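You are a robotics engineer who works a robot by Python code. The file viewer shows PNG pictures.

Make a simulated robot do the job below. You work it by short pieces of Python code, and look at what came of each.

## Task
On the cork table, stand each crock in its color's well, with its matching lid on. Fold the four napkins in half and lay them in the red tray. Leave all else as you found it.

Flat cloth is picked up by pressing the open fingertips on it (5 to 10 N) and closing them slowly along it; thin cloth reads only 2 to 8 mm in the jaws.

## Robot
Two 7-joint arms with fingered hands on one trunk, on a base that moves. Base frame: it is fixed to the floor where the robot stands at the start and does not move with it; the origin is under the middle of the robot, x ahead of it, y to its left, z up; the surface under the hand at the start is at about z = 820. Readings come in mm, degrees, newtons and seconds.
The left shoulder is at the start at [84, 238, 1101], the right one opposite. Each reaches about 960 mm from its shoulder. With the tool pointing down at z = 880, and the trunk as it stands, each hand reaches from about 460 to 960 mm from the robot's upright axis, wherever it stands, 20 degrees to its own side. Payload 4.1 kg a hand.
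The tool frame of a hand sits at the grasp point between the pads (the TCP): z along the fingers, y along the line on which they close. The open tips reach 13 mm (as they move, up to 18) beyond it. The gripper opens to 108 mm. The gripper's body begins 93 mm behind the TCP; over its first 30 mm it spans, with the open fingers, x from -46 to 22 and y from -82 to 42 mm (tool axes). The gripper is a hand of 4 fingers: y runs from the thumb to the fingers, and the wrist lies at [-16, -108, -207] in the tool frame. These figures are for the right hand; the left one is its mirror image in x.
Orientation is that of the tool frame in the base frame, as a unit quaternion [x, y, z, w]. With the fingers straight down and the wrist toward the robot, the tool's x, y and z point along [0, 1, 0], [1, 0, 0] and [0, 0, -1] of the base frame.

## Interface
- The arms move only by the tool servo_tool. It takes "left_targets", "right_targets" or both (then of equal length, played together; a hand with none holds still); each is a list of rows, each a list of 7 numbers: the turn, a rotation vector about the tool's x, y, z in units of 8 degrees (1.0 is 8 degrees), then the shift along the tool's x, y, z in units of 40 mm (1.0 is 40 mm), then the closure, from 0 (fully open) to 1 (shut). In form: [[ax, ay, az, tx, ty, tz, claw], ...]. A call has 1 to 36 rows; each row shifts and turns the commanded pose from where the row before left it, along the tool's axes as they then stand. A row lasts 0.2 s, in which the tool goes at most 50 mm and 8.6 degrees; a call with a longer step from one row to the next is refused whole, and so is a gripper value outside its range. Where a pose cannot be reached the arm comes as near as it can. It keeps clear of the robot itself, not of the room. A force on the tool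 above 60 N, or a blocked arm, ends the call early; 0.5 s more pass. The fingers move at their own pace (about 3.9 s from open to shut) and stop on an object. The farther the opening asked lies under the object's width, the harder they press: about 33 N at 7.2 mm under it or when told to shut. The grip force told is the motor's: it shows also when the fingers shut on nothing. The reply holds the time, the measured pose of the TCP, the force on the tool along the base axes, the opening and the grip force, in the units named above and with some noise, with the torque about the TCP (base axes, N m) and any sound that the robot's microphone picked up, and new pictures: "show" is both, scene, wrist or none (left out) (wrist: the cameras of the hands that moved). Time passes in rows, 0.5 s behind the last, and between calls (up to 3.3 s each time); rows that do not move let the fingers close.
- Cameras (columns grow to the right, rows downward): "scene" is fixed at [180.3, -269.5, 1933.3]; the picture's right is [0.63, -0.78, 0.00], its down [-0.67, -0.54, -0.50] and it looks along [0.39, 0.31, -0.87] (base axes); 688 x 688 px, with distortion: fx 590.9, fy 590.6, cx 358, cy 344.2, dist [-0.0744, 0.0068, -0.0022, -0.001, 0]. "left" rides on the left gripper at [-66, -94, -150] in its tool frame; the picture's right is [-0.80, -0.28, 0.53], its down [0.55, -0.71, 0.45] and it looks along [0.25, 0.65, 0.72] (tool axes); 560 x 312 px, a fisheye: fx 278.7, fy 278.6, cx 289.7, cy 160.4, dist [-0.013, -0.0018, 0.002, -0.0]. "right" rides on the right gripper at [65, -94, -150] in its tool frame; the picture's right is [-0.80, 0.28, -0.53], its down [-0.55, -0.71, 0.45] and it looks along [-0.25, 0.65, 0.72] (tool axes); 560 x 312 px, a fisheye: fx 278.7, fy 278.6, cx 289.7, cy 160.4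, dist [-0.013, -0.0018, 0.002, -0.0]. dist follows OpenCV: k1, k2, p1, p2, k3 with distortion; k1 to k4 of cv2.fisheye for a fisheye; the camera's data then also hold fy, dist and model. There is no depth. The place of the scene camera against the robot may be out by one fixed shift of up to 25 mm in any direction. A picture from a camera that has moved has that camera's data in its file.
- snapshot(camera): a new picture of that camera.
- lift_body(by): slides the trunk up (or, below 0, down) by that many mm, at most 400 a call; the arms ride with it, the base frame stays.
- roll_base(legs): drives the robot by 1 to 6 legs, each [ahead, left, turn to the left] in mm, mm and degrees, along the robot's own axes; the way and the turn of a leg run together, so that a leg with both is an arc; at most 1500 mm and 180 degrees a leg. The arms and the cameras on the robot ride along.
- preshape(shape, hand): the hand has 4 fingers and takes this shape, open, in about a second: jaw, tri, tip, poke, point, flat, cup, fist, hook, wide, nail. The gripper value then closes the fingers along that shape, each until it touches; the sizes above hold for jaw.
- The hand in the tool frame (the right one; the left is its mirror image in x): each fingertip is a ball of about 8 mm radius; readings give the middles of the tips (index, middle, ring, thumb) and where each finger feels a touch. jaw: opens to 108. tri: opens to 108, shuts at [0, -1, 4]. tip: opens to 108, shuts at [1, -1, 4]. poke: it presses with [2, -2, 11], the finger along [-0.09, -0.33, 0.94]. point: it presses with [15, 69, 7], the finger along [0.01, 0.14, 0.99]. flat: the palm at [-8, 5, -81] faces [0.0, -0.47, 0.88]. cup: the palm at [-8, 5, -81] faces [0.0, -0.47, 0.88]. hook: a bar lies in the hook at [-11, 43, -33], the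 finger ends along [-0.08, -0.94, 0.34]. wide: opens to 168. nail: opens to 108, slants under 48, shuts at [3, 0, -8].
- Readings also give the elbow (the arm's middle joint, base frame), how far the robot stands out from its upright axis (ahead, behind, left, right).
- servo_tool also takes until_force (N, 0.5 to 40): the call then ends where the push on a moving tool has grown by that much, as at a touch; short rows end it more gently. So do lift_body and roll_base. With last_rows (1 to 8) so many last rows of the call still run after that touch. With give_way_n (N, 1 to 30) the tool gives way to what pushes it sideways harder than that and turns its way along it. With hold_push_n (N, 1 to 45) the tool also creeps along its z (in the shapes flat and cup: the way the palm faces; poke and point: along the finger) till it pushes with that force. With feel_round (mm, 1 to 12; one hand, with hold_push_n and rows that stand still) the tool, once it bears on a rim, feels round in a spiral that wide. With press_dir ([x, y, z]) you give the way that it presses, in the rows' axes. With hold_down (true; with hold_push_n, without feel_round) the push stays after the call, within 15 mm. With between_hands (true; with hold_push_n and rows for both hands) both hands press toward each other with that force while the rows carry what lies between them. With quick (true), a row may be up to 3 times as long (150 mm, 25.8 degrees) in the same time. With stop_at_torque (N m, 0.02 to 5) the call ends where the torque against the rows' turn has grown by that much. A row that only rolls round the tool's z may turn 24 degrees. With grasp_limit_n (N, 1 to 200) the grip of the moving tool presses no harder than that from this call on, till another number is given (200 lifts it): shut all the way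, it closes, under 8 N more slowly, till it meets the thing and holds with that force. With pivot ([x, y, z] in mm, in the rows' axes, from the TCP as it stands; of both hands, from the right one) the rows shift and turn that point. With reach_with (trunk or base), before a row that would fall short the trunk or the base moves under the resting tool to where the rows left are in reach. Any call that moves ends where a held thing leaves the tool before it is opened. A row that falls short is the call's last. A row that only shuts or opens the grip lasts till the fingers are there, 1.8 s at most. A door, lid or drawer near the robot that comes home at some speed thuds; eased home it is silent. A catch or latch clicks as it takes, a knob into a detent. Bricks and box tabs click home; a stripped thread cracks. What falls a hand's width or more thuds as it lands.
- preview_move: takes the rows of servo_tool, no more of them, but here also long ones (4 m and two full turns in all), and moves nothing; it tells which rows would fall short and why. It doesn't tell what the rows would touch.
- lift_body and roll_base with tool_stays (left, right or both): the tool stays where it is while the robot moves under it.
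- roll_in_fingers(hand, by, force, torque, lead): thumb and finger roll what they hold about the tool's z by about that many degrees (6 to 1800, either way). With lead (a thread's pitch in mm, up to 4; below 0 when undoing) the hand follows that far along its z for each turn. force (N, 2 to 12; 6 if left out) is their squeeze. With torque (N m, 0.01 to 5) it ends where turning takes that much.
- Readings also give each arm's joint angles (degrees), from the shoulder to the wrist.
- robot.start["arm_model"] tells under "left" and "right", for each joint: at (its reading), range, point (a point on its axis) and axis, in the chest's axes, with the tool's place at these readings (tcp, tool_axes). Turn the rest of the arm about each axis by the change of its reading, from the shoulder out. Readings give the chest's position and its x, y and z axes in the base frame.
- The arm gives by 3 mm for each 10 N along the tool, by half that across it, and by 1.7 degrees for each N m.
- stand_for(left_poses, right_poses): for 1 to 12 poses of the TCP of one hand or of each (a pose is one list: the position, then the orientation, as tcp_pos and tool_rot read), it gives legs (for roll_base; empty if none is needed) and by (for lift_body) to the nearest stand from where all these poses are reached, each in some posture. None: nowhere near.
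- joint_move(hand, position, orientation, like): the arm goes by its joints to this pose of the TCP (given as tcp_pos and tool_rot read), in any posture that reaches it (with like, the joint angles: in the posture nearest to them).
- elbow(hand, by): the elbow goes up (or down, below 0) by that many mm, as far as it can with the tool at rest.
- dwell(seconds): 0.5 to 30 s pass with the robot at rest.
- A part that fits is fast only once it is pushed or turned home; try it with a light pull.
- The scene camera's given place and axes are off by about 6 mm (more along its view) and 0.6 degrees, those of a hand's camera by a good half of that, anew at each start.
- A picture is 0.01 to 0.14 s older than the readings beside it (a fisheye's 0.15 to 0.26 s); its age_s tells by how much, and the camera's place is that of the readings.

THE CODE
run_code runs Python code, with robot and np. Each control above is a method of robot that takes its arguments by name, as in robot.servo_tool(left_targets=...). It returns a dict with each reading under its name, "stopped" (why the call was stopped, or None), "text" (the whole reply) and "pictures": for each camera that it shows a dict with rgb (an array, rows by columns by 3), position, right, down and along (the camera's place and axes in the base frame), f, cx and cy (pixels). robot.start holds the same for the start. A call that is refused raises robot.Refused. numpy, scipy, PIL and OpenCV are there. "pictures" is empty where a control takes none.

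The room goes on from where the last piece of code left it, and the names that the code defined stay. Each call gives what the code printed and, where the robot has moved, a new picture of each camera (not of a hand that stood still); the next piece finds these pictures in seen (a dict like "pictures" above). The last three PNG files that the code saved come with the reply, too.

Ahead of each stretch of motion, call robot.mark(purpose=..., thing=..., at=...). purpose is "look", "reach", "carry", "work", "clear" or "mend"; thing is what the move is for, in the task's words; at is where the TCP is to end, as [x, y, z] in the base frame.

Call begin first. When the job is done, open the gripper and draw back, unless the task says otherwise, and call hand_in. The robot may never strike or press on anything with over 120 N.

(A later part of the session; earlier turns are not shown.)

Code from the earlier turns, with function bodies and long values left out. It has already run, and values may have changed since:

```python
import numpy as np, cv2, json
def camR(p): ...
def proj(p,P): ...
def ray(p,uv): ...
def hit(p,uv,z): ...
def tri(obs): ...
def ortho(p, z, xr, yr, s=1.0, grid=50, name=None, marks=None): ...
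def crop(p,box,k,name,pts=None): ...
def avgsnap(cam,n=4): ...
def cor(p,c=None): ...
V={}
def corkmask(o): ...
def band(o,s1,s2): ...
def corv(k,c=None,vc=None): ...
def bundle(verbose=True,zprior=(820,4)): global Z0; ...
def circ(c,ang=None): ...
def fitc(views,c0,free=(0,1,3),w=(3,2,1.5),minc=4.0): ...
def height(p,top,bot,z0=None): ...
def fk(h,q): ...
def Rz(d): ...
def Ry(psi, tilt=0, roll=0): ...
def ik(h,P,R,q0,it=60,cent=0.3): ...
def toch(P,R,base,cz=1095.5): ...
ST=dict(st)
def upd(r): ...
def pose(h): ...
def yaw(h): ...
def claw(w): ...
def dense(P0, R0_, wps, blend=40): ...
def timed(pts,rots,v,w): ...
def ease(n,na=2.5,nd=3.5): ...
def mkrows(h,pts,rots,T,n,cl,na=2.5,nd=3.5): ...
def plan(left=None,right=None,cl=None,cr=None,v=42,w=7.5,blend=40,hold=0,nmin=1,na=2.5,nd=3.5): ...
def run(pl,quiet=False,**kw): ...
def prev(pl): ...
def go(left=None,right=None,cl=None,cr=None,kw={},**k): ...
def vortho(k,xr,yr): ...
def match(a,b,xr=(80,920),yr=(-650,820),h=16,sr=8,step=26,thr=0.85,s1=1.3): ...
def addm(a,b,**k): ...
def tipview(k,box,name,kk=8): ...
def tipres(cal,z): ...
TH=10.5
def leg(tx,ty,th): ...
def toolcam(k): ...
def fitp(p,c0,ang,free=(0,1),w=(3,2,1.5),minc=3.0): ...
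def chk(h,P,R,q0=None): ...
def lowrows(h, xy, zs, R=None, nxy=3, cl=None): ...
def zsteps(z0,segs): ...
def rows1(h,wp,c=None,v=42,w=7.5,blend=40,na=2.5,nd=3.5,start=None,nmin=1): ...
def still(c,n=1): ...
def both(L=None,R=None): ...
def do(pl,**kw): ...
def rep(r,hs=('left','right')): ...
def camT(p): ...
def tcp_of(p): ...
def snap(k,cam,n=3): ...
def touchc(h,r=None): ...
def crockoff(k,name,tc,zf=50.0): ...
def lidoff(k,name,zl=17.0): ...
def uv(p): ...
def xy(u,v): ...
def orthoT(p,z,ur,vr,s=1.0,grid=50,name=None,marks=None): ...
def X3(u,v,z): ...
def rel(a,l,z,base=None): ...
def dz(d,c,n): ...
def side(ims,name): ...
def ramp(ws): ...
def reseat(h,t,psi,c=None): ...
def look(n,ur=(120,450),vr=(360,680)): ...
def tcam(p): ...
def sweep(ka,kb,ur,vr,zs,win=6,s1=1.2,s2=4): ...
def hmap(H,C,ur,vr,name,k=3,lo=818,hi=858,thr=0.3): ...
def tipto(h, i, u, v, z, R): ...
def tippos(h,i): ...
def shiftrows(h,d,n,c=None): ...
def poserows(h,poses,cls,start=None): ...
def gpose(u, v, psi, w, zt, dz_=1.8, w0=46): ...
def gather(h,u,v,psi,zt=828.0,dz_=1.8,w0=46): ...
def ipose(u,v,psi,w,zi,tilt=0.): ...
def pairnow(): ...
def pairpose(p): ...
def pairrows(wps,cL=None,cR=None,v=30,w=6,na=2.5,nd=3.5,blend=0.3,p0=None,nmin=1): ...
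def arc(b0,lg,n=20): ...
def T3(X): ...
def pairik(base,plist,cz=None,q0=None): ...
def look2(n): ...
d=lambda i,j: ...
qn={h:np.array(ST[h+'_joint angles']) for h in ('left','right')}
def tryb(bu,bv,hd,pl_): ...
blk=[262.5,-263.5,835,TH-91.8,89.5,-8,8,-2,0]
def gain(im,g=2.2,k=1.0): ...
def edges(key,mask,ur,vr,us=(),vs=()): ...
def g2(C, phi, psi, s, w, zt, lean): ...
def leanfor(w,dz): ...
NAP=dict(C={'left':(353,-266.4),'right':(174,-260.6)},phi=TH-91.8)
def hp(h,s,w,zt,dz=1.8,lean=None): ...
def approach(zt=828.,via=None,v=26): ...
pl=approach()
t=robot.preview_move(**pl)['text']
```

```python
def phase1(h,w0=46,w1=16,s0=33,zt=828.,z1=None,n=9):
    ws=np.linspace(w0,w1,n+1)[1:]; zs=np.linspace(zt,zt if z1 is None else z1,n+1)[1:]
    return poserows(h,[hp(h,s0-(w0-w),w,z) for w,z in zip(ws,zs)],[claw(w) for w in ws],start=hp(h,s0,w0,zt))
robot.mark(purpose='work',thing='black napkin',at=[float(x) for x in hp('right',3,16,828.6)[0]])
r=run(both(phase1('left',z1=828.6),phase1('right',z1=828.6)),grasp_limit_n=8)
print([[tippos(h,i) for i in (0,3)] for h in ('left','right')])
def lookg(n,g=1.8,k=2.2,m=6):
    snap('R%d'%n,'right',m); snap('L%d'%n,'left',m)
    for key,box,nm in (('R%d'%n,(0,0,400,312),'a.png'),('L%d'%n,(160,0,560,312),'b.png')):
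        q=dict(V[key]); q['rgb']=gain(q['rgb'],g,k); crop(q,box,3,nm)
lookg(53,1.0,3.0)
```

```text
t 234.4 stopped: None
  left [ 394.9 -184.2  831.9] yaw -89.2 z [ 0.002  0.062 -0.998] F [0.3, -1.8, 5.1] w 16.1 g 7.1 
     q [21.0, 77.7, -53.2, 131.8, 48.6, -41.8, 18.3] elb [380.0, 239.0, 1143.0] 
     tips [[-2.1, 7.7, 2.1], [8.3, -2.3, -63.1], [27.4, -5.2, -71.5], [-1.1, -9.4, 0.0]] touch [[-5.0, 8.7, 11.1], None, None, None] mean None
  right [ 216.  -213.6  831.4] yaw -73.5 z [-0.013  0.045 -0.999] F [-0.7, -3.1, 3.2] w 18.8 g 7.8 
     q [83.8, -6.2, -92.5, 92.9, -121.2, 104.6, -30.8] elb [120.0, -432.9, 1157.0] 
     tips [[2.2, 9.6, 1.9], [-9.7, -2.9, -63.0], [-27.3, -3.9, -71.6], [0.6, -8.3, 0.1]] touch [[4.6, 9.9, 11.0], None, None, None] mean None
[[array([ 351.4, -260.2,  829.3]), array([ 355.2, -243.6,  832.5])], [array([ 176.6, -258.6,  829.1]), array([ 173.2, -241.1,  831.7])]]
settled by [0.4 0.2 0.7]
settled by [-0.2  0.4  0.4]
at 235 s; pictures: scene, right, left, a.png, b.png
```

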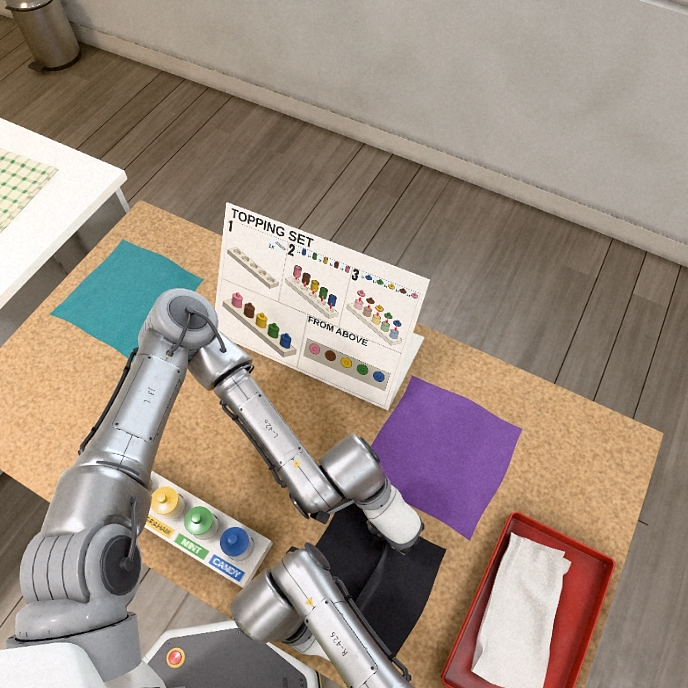

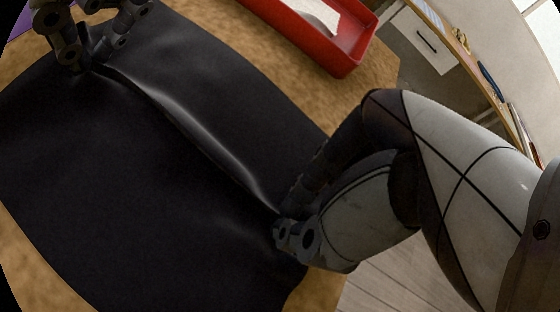

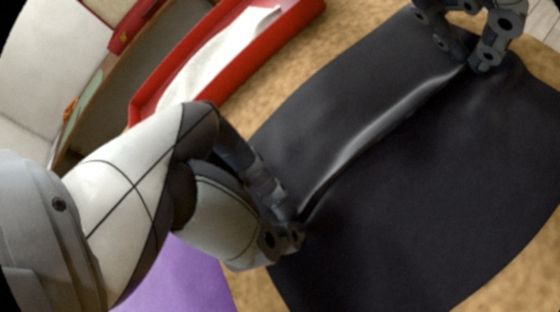

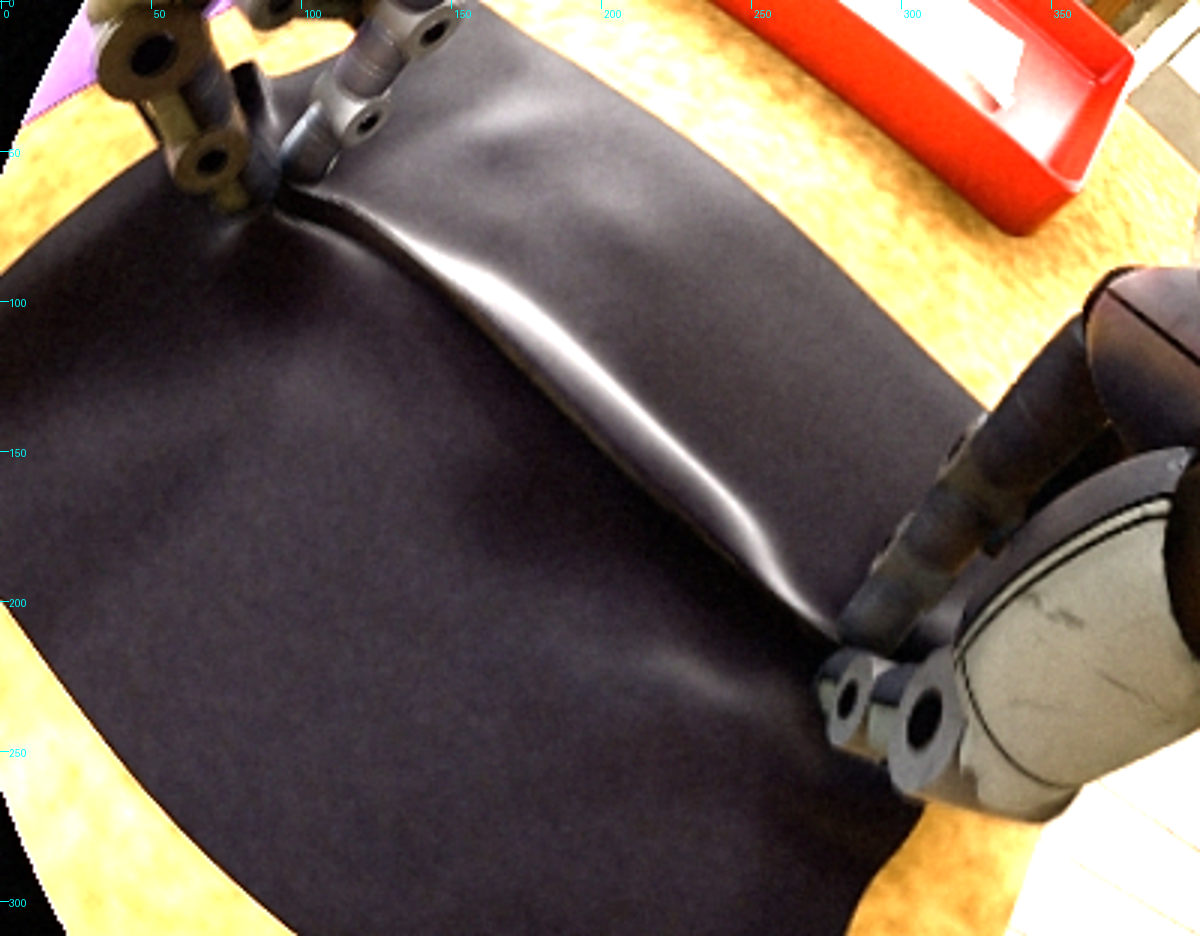

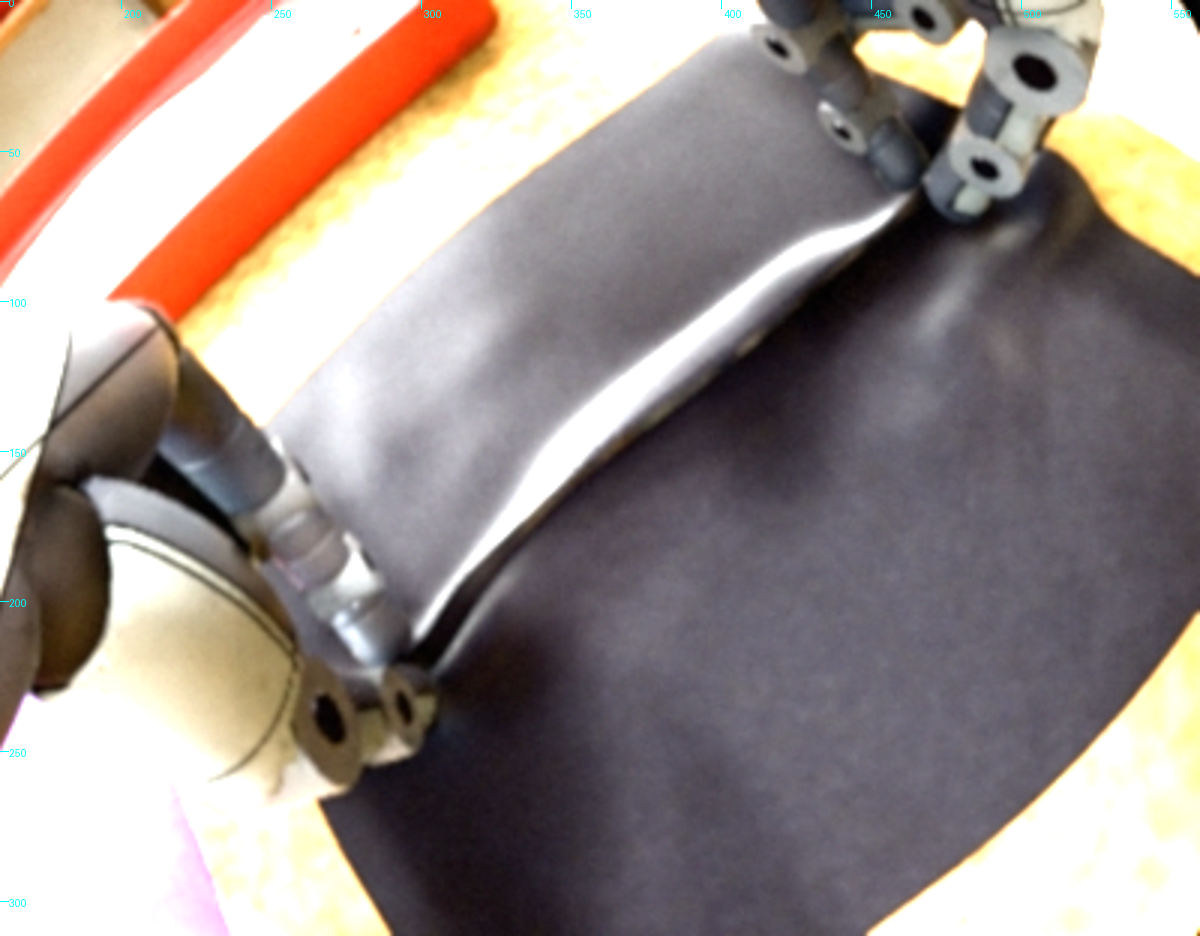

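```python
snap('R54','right',12); snap('L54','left',12)
def gc(key,box,k,nm,kk=3.5,g=1.2):
    q=dict(V[key]); q['rgb']=gain(q['rgb'],g,kk); crop(q,box,k,nm)
gc('R54',(45,5,155,100),9,'a.png',4); gc('L54',(420,10,535,105),9,'b.png',2.5); gc('R54',(225,165,335,275),8,'c.png',4)
print(r['text'])
```

```text
settled by [-0.1  0.1  0.6]
time_s: 234.4
left_tcp_pos: [394.9, -184.2, 831.9]
left_tool_rot: [0.999, 0.007, 0.001, -0.031]
left_ft_force: [0.3, -1.8, 5.1]
left_ft_torque: [0.15, -0.25, 0.18]
left_width: 16.1
left_grasp_force: 7.1
left_shape: tip
left_fingertips: [[-2.1, 7.7, 2.1], [8.3, -2.3, -63.1], [27.4, -5.2, -71.5], [-1.1, -9.4, 0.0]]
left_touch: [[-5.0, 8.7, 11.1], -, -, -]
left_joint angles: [21.0, 77.7, -53.2, 131.8, 48.6, -41.8, 18.3]
left_elbow: [380.0, 239.0, 1143.0]
right_tcp_pos: [216.0, -213.6, 831.4]
right_tool_rot: [0.989, 0.143, -0.003, -0.023]
right_ft_force: [-0.7, -3.1, 3.2]
right_ft_torque: [0.31, -0.37, 0.04]
right_width: 18.8
right_grasp_force: 7.8
right_shape: tip
right_fingertips: [[2.2, 9.6, 1.9], [-9.7, -2.9, -63.0], [-27.3, -3.9, -71.6], [0.6, -8.3, 0.1]]
right_touch: [[4.6, 9.9, 11.0], -, -, -]
right_joint angles: [83.8, -6.2, -92.5, 92.9, -121.2, 104.6, -30.8]
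right_elbow: [120.0, -432.9, 1157.0]
left joints allow a turn about the tool's z of: [210.0, -30.0]
right joints allow a turn about the tool's z of: [270.0, -170.0]
trunk travel left (down, up): [-735.0, 205.0]
robot x, y, heading: [-149.4, -91.1, -42.1]
stands out: [530.0, 290.0, 680.0, 320.0]
chest position: [-144.9, -93.1, 1227.4]
chest axes: [[0.7425, -0.6698, -0.0031], [0.6698, 0.7425, -0.0022], [0.0038, -0.0005, 1.0]]
at 235 s; pictures: a.png, b.png, c.png
```

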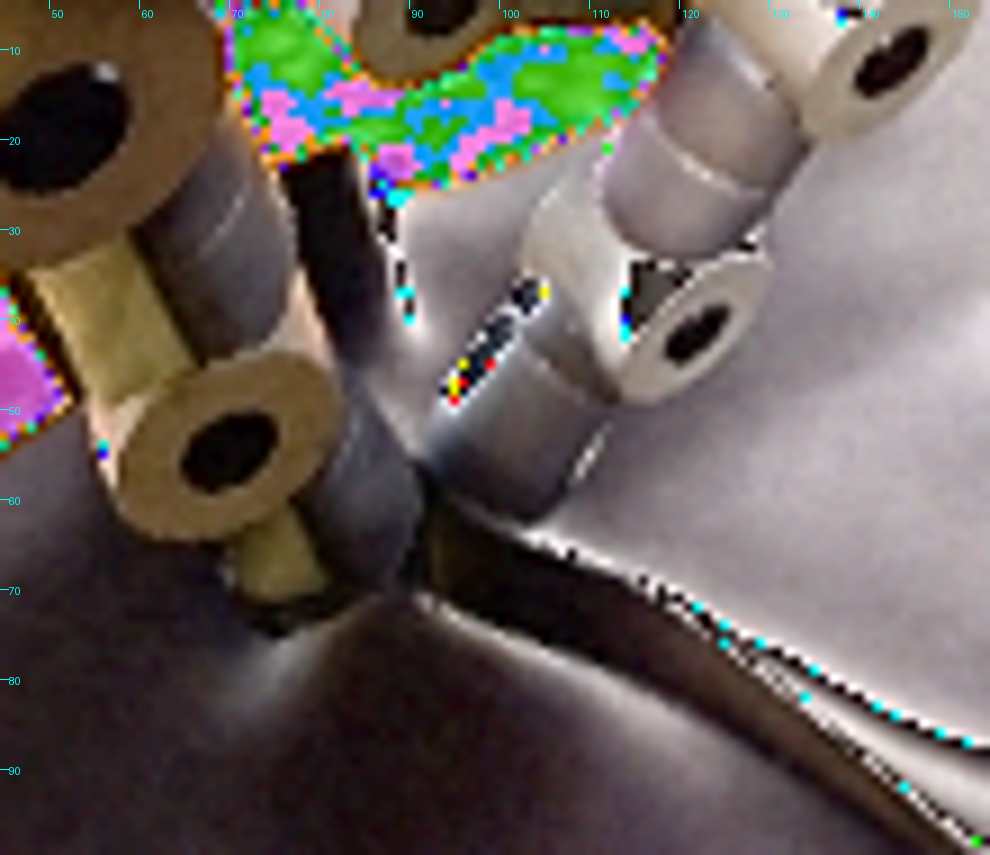

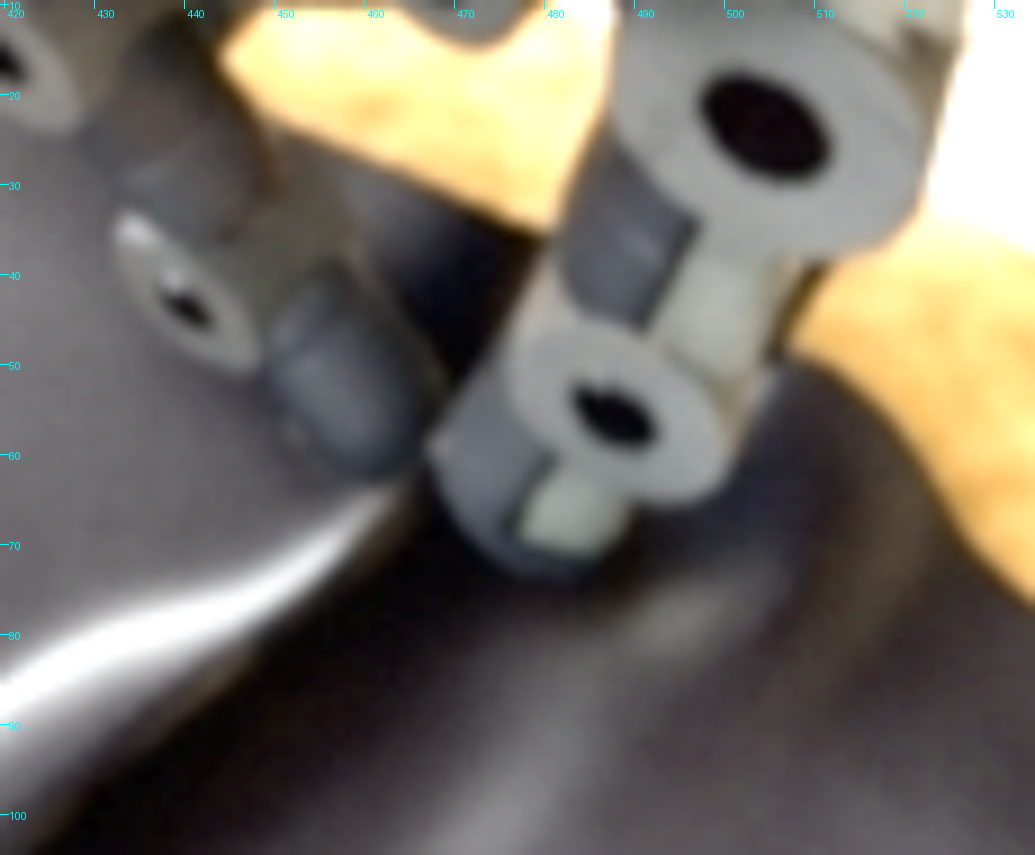

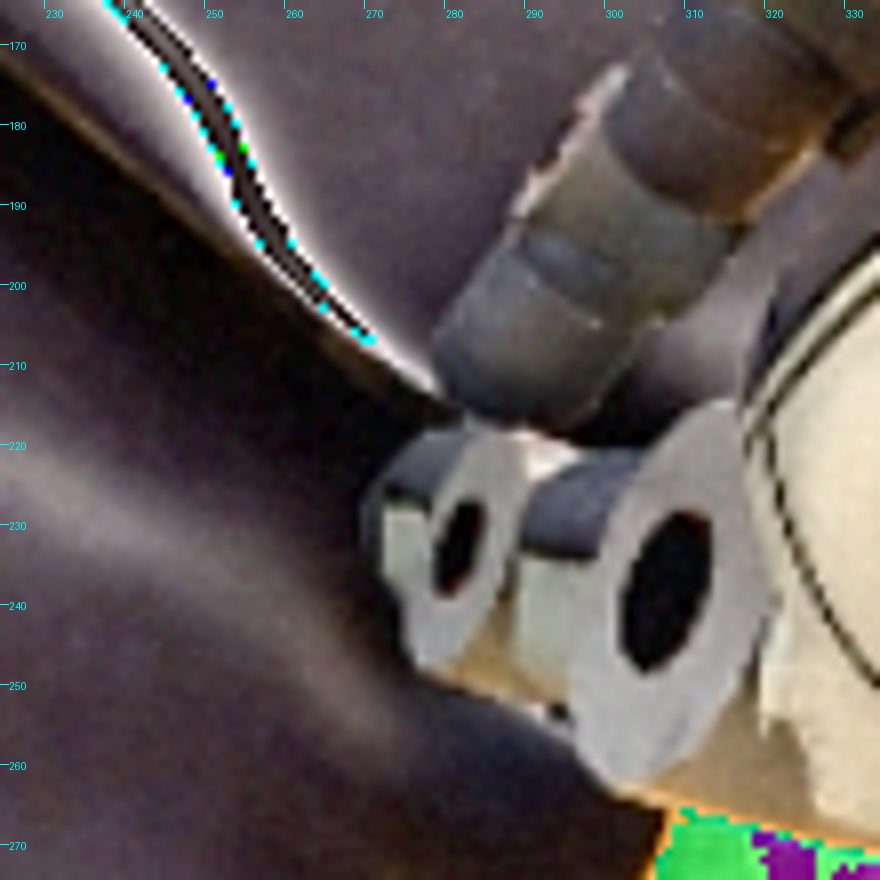

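```python
def gain(im,g=2.2,k=1.0): return (255*np.clip(float(k)*im.astype(float)/255.,0,1)**(1/g)).astype(np.uint8)
def liftrows(h,dzs,c=1.0):
    R=pose(h)[1]; return [[0.,0.,0.,*map(float,R.T@np.array([0,0,d])/40),c] for d in dzs]
dzs=[1.2,1.5,2,3,5,7,8,7,4]
robot.mark(purpose='work',thing='black napkin',at=[float(x) for x in pose('right')[0]+[0,0,37]])
r=run(both(liftrows('left',dzs),liftrows('right',dzs)),grasp_limit_n=8)
print([[tippos(h,i) for i in (0,3)] for h in ('left','right')]); lookg(55,1.2,3.0)
```

```text
t 237.5 stopped: None
  left [ 395.2 -183.7  870.2] yaw -89.2 z [ 0.002  0.064 -0.998] F [0.0, -0.1, -0.1] w 3.8 g 7.7 
     q [23.6, 81.6, -51.4, 135.4, 53.3, -43.2, 19.2] elb [385.0, 243.0, 1172.0] 
     tips [[-1.8, 6.7, 3.8], [9.4, -3.2, -63.0], [27.4, -5.2, -71.5], [-0.8, -8.6, 3.0]] touch None mean None
  right [ 215.5 -212.8  868.6] yaw -73.5 z [-0.015  0.048 -0.999] F [1.1, -0.3, -0.8] w 4.8 g 8.1 
     q [87.0, -4.8, -89.0, 95.8, -117.9, 106.9, -30.6] elb [124.0, -437.9, 1180.0] 
     tips [[1.7, 7.5, 2.6], [-9.7, -2.9, -63.0], [-27.0, -5.4, -69.3], [0.9, -8.1, 1.4]] touch None mean None
[[array([ 352.3, -258.7,  866. ]), array([ 355.8, -243.9,  867.8])], [array([ 175.6, -255.7,  865.6]), array([ 173.2, -240.3,  867.6])]]
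settled by [ 0.7  0.2 -0.1]
at 238 s; pictures: scene, right, left, a.png, b.png
```

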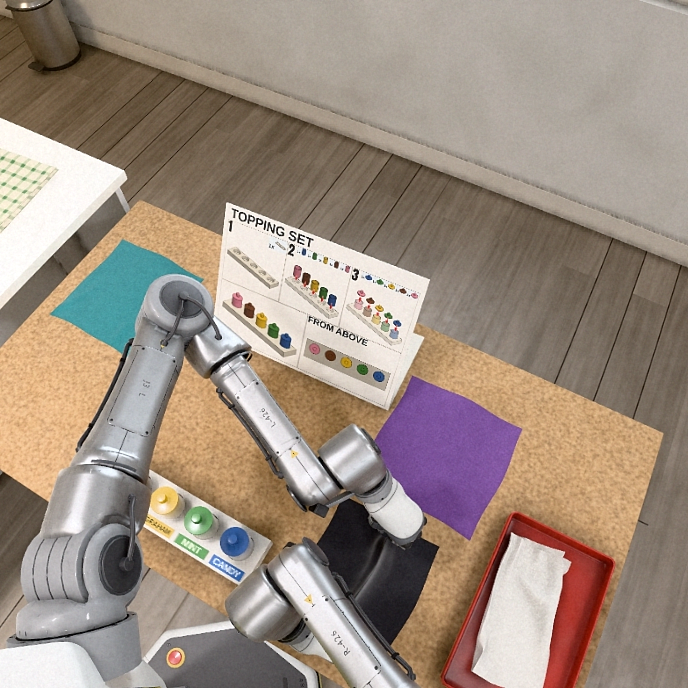

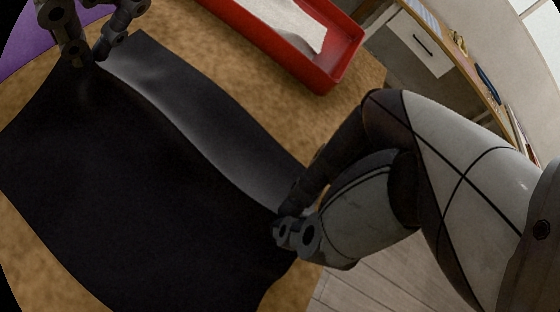

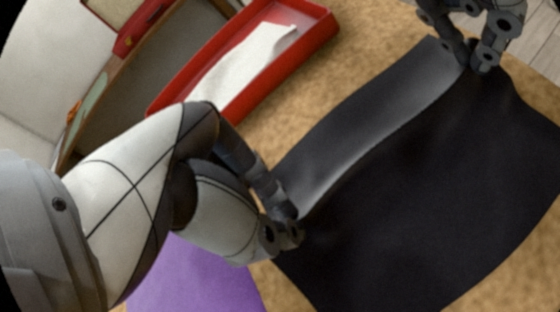

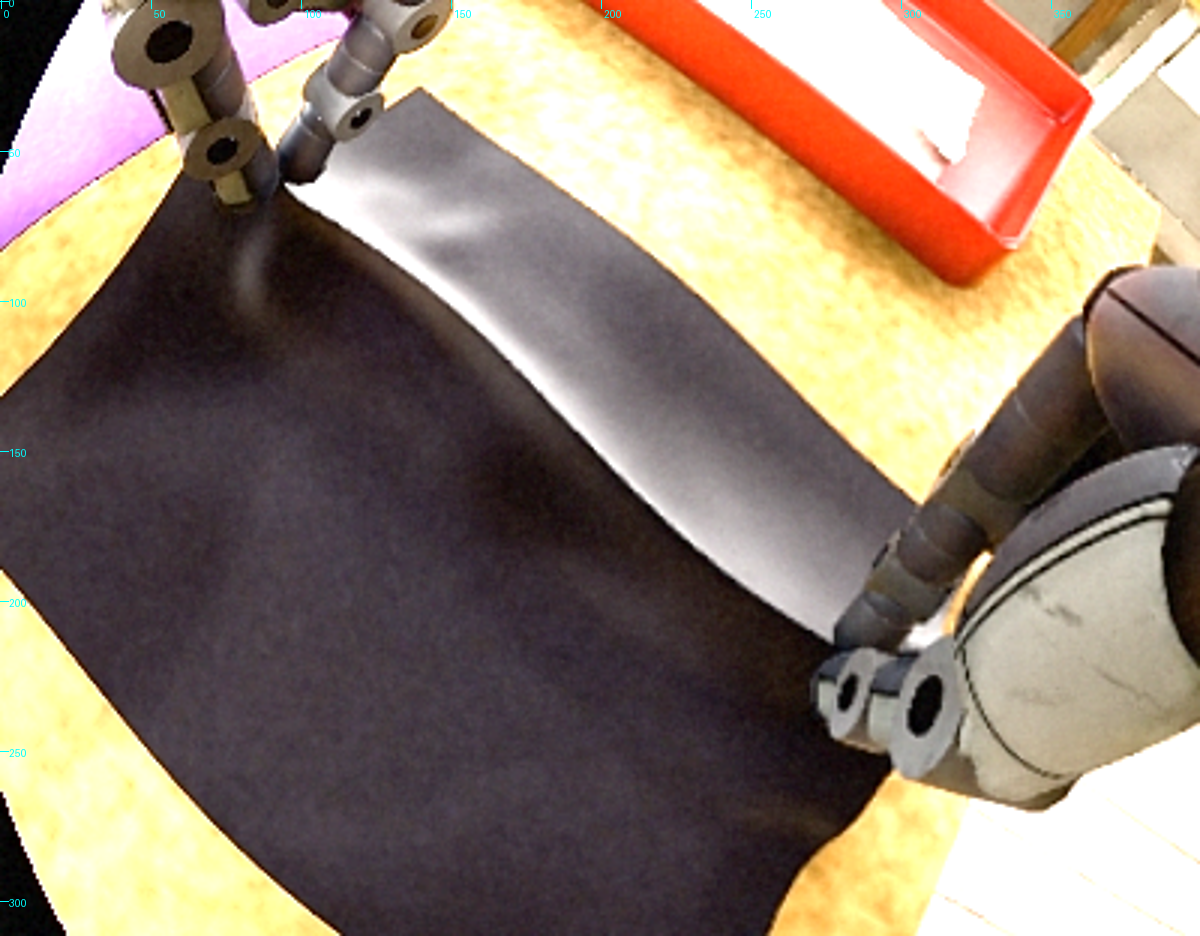

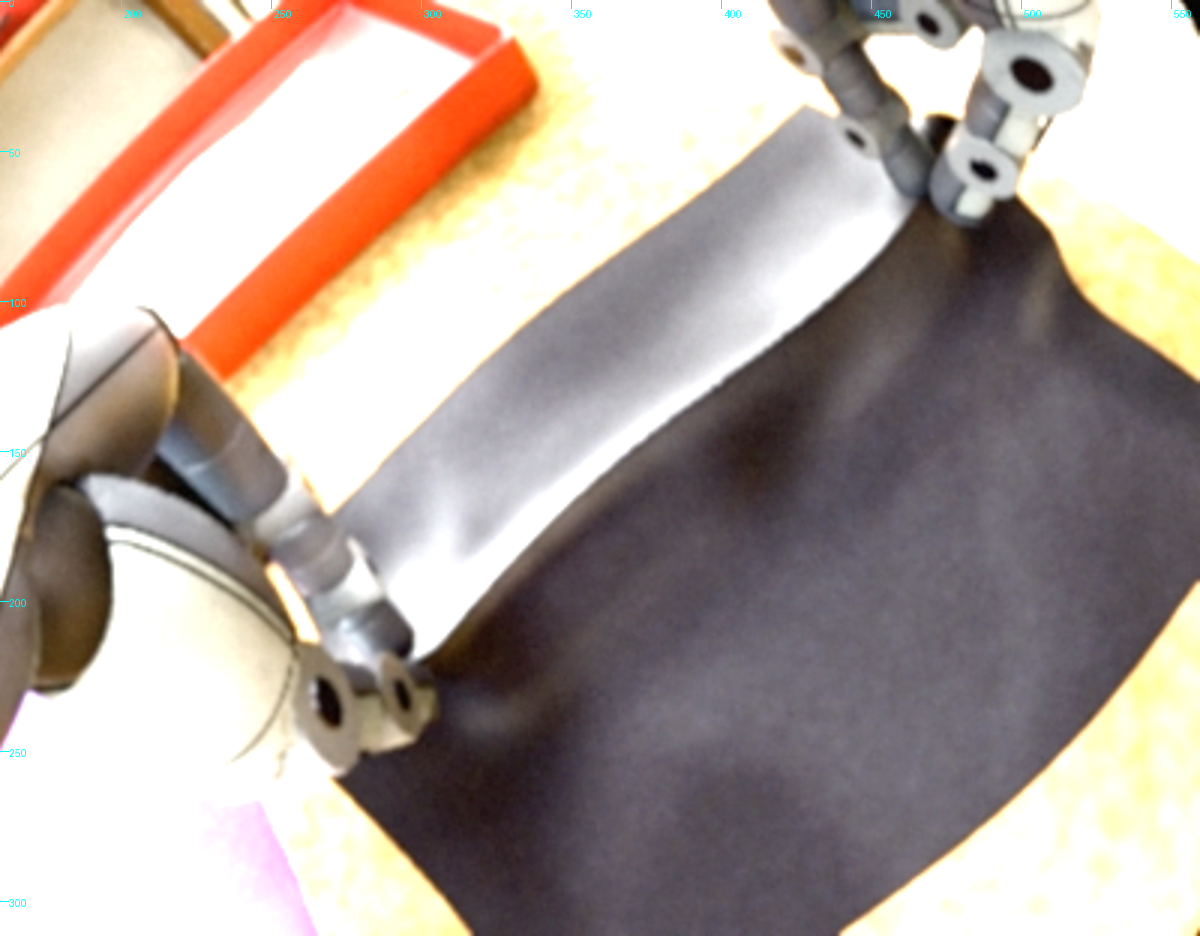

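```python
snap('S55','scene',3)
side([orthoT(corv(k),821.5,(110,420),(-420,-110),1.8) for k in ('L55','R55','S55')],'c.png')
A,B=corv('R55'),corv('L55')
for p_ in [(140,29),(165,47),(215,83),(260,128),(305,167),(0,131),(0,189),(60,266),(113,312)]: print('R',p_,T3(hit(A,p_,821.5)))
for p_ in [(428,35),(380,75),(330,113),(272,171),(560,193),(500,262),(440,310)]: print('L',p_,T3(hit(B,p_,821.5)))
for a,b in [((150,104),(340,178)),((200,151),(390,131))]:
    X,e=tri([(A,a),(B,b)]); print(T3(X),e)
print(pairnow().round(1))
```

```text
R (140, 29) [ 386.3 -338.   821.5]
R (165, 47) [ 349.  -339.6  821.5]
R (215, 83) [ 283.7 -343.1  821.5]
R (260, 128) [ 222.  -334.1  821.5]
R (305, 167) [ 165.1 -331.3  821.5]
R (0, 131) [ 389.8 -169.2  821.5]
R (0, 189) [ 351.4 -141.3  821.5]
R (60, 266) [ 278.6 -136.6  821.5]
R (113, 312) [ 232.7 -135.6  821.5]
L (428, 35) [ 142.  -330.1  821.5]
L (380, 75) [ 215.  -333.8  821.5]
L (330, 113) [ 278.6 -341.1  821.5]
L (272, 171) [ 360.4 -336.3  821.5]
L (560, 193) [ 192.1 -137.1  821.5]
L (500, 262) [ 262.  -139.1  821.5]
L (440, 310) [ 314.8 -142.5  821.5]
[ 313.1 -283.6  813.1] [array([-0.2,  0.2]), array([-0.2, -0.2])]
[ 251.1 -281.9  813. ] [array([ 1.5, -2. ]), array([1.6, 1.7])]
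[ 264.5 -250.5  869.3  -80.8   91.3   -8.4    7.2    0.     0.9]
at 238 s; pictures: c.png
```

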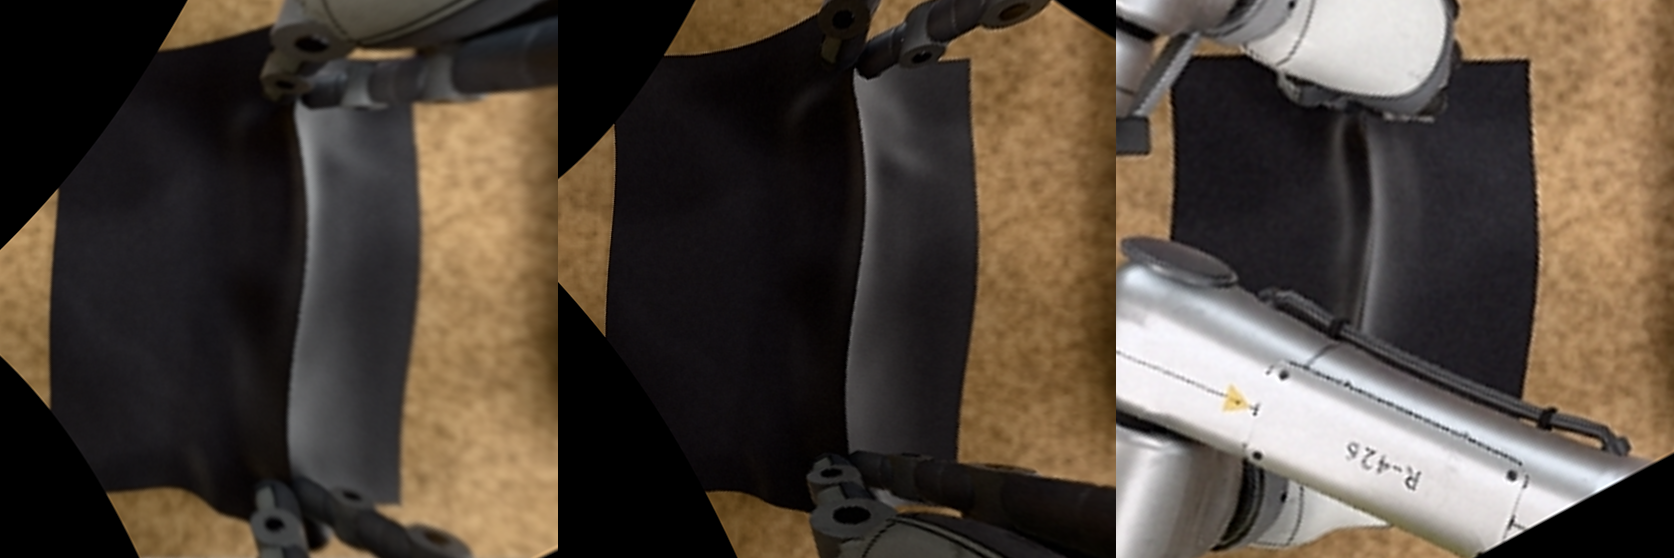

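```python
gc('R55',(0,10,170,150),6,'a.png',2.5); gc('L55',(410,10,560,150),6,'b.png',1.8)
def hitu(p,px,u0):
    d=ray(p,px)[0]; n=Rz(TH)@[1,0,0.]; t=(u0-n@p['position'])/(n@d); return T3(p['position']+t*d)
for u0 in (386,390): print([hitu(A,p_,u0) for p_ in [(0,131),(20,112),(40,88),(52,70),(60,58),(140,29),(128,38)]])
for u0 in (137,141): print([hitu(B,p_,u0) for p_ in [(560,127),(540,114),(523,103),(514,88),(510,75),(497,65),(474,38),(467,41),(428,35),(440,40)]])
```

```text
[array([ 386. , -168.9,  826.1]), array([ 386. , -191.8,  825.8]), array([ 386. , -216. ,  832.6]), array([ 386. , -230.6,  841.6]), array([ 386. , -239.9,  848.2]), array([ 386. , -337.7,  821.9]), array([ 386. , -321.3,  818.6])]
[array([ 390. , -169.2,  821.2]), array([ 390. , -192.6,  820.8]), array([ 390. , -217.4,  827.8]), array([ 390. , -232.4,  837.1]), array([ 390. , -241.9,  843.8]), array([ 390. , -342.2,  816.8]), array([ 390. , -325.4,  813.5])]
[array([ 137. , -168.6,  809. ]), array([ 137. , -191.5,  804.4]), array([ 137. , -211.8,  801.3]), array([ 137. , -224.6,  812.5]), array([ 137. , -230.9,  825.7]), array([ 137. , -246. ,  827.7]), array([ 137. , -272. ,  845.4]), array([ 137. , -280.8,  836.5]), array([ 137. , -335.6,  814.9]), array([ 137. , -318.1,  816.8])]
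[array([ 141. , -168.3,  814.4]), array([ 141. , -190.7,  809.9]), array([ 141. , -210.4,  806.9]), array([ 141. , -222.9,  817.8]), array([ 141. , -229.1,  830.6]), array([ 141. , -243.8,  832.6]), array([ 141. , -269.2,  849.9]), array([ 141. , -277.8,  841.2]), array([ 141. , -331.2,  820.2]), array([ 141. , -314.2,  822. ])]
at 238 s; pictures: a.png, b.png
```

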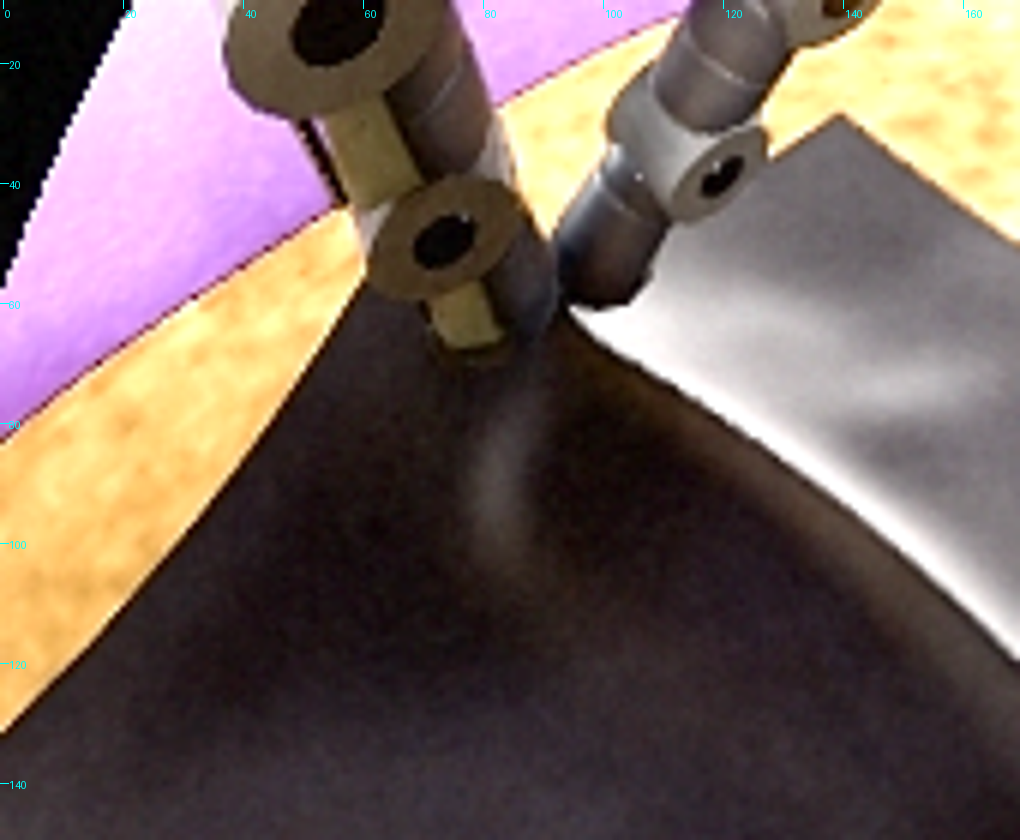

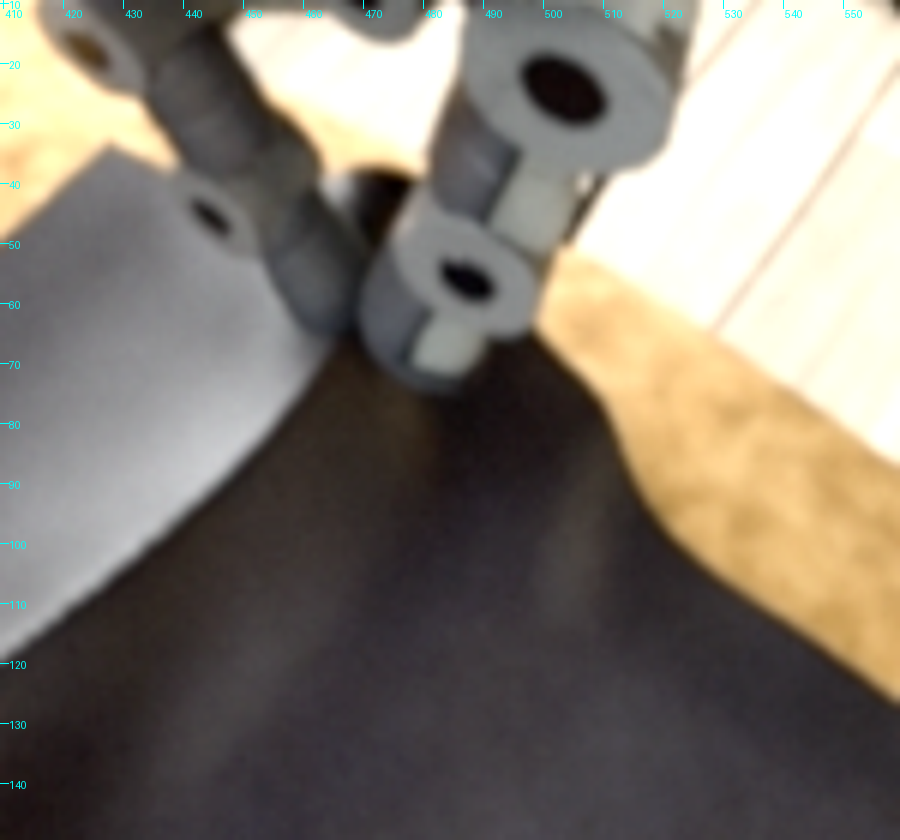

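```python
p=pairnow(); p[7]=-3; print(p.round(1))
hang=[344,-600,992,TH-90,90.5,-8,8,0,0]
pl=pairrows([[266,-254,955,p[3],90.8,p[5],p[6],-1,0],[278,-300,1010,TH-90.5,90.5,-8,8,0,0],[338,-540,1008,TH-90,90.5,-8,8,0,0],hang],v=19,w=4,na=3,nd=5,blend=0.4)
print(len(pl['left_targets']))
robot.mark(purpose='carry',thing='black napkin',at=[float(x) for x in pairpose(hang)[1][0]])
r=do(pl); lookg(56,1.2,2.0)
```

```text
[ 264.5 -250.5  869.3  -80.8   91.3   -8.4    7.2   -3.     0.9]
29
t 243.9 stopped: None
  left [ 535.7 -511.   992.7] yaw -87.8 z [ 0.002 -0.002 -1.   ] F [0.1, -0.3, 0.4] w 1.5 g 8.1 
     q [67.2, 43.4, -54.7, 81.2, 75.7, -59.9, 1.4] elb [440.0, -72.0, 1168.0] 
     tips [[-1.5, 5.4, 3.8], [9.4, -3.2, -63.0], [27.4, -5.2, -71.5], [-1.1, -8.6, 3.2]] touch None mean None
  right [ 358.8 -545.3  990.6] yaw -71.7 z [ 0.002  0.    -1.   ] F [0.1, 0.2, 0.2] w 4.6 g 7.2 
     q [101.7, 27.1, -97.3, 77.9, -108.6, 78.3, -74.4] elb [34.0, -586.0, 1333.0] 
     tips [[1.7, 7.5, 2.6], [-9.7, -2.9, -63.0], [-27.0, -5.4, -69.3], [0.9, -8.1, 1.4]] touch None mean None
settled by [ 0.5 -0.   0. ]
at 244 s; pictures: scene, right, left, a.png, b.png
```

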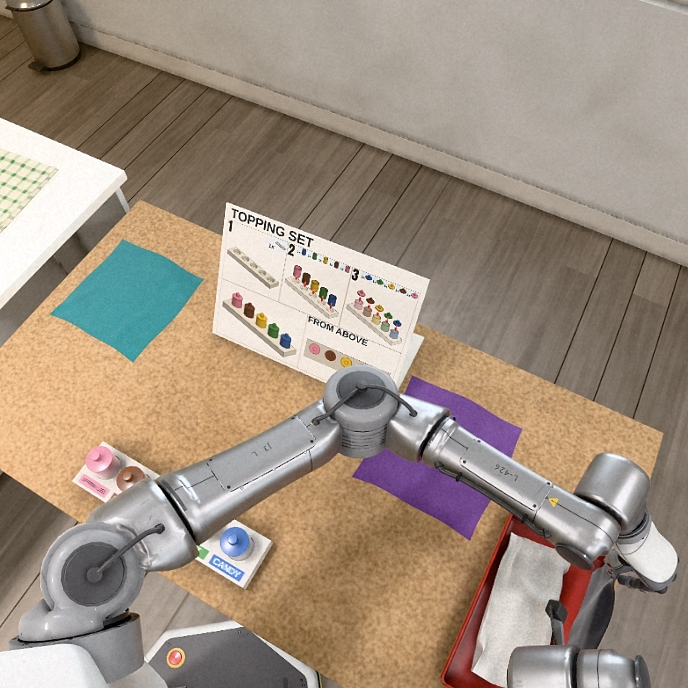

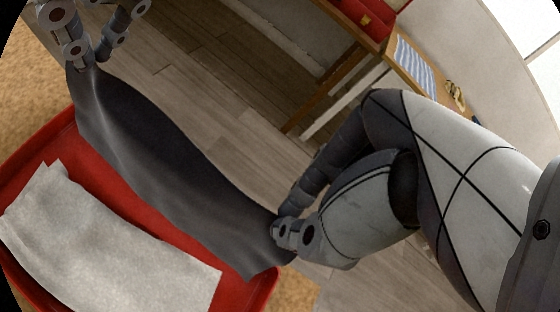

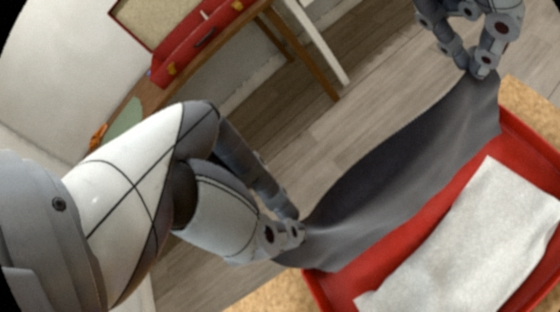

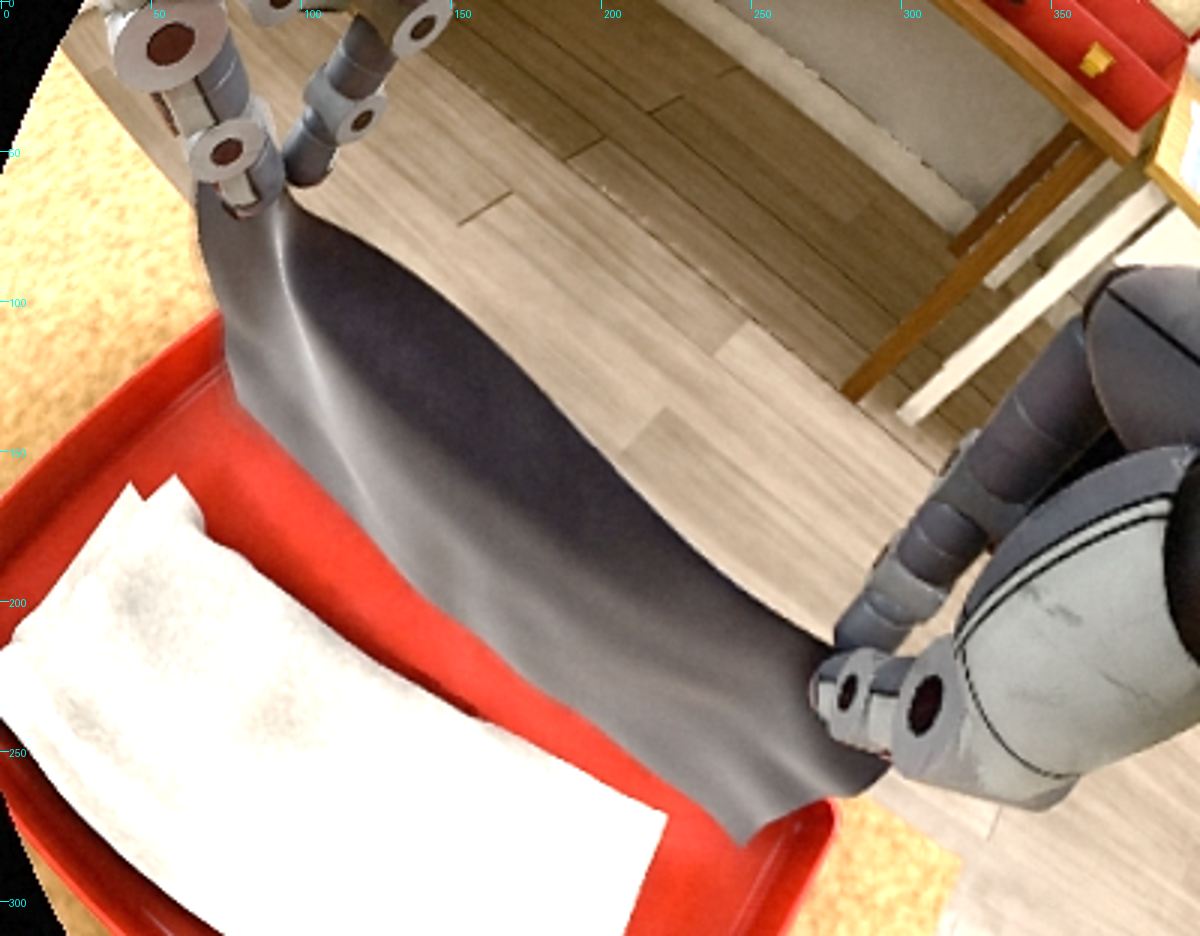

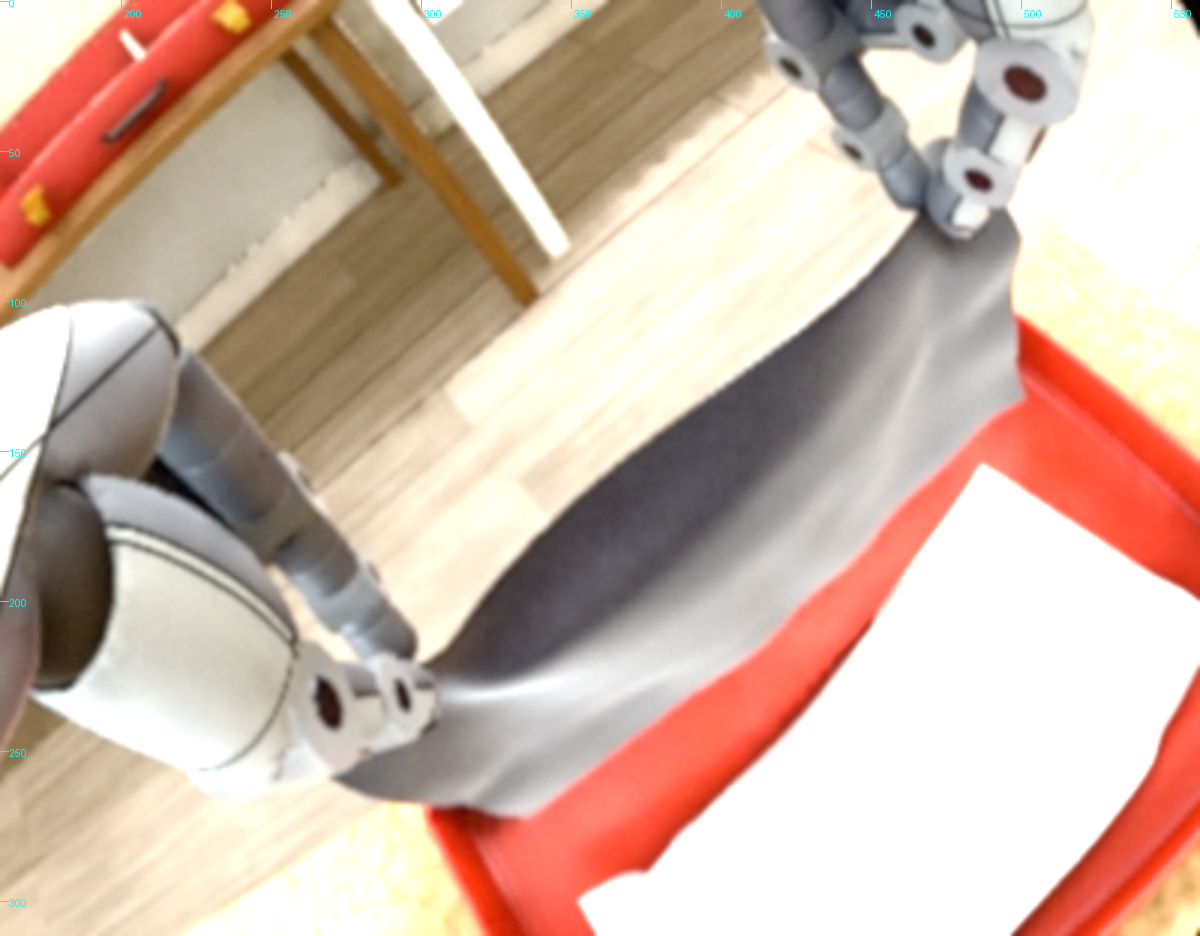

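```python
A,B=corv('R56'),corv('L56')
for a,b in [((247.5,282),(501,133)),((79,133),(336,272))]:
    X,e=tri([(A,a),(B,b)]); print(T3(X),e)
print([[tippos(h,i) for i in (0,3)] for h in ('left','right')])
snap('S56','scene',4); gc('S56',(500,520,688,688),5,'a.png',1.5)
```

```text
[ 209.8 -594.5  840.1] [array([-0.3,  0.5]), array([-0.4, -0.4])]
[ 465.5 -598.3  848.9] [array([-0.1,  0.1]), array([-0.1, -0.1])]
[[array([ 431.9, -605.3,  988.9]), array([ 434.3, -591.5,  989.5])], [array([ 256.3, -608.5,  987.9]), array([ 253.4, -593.2,  989.1])]]
at 244 s; pictures: a.png
```

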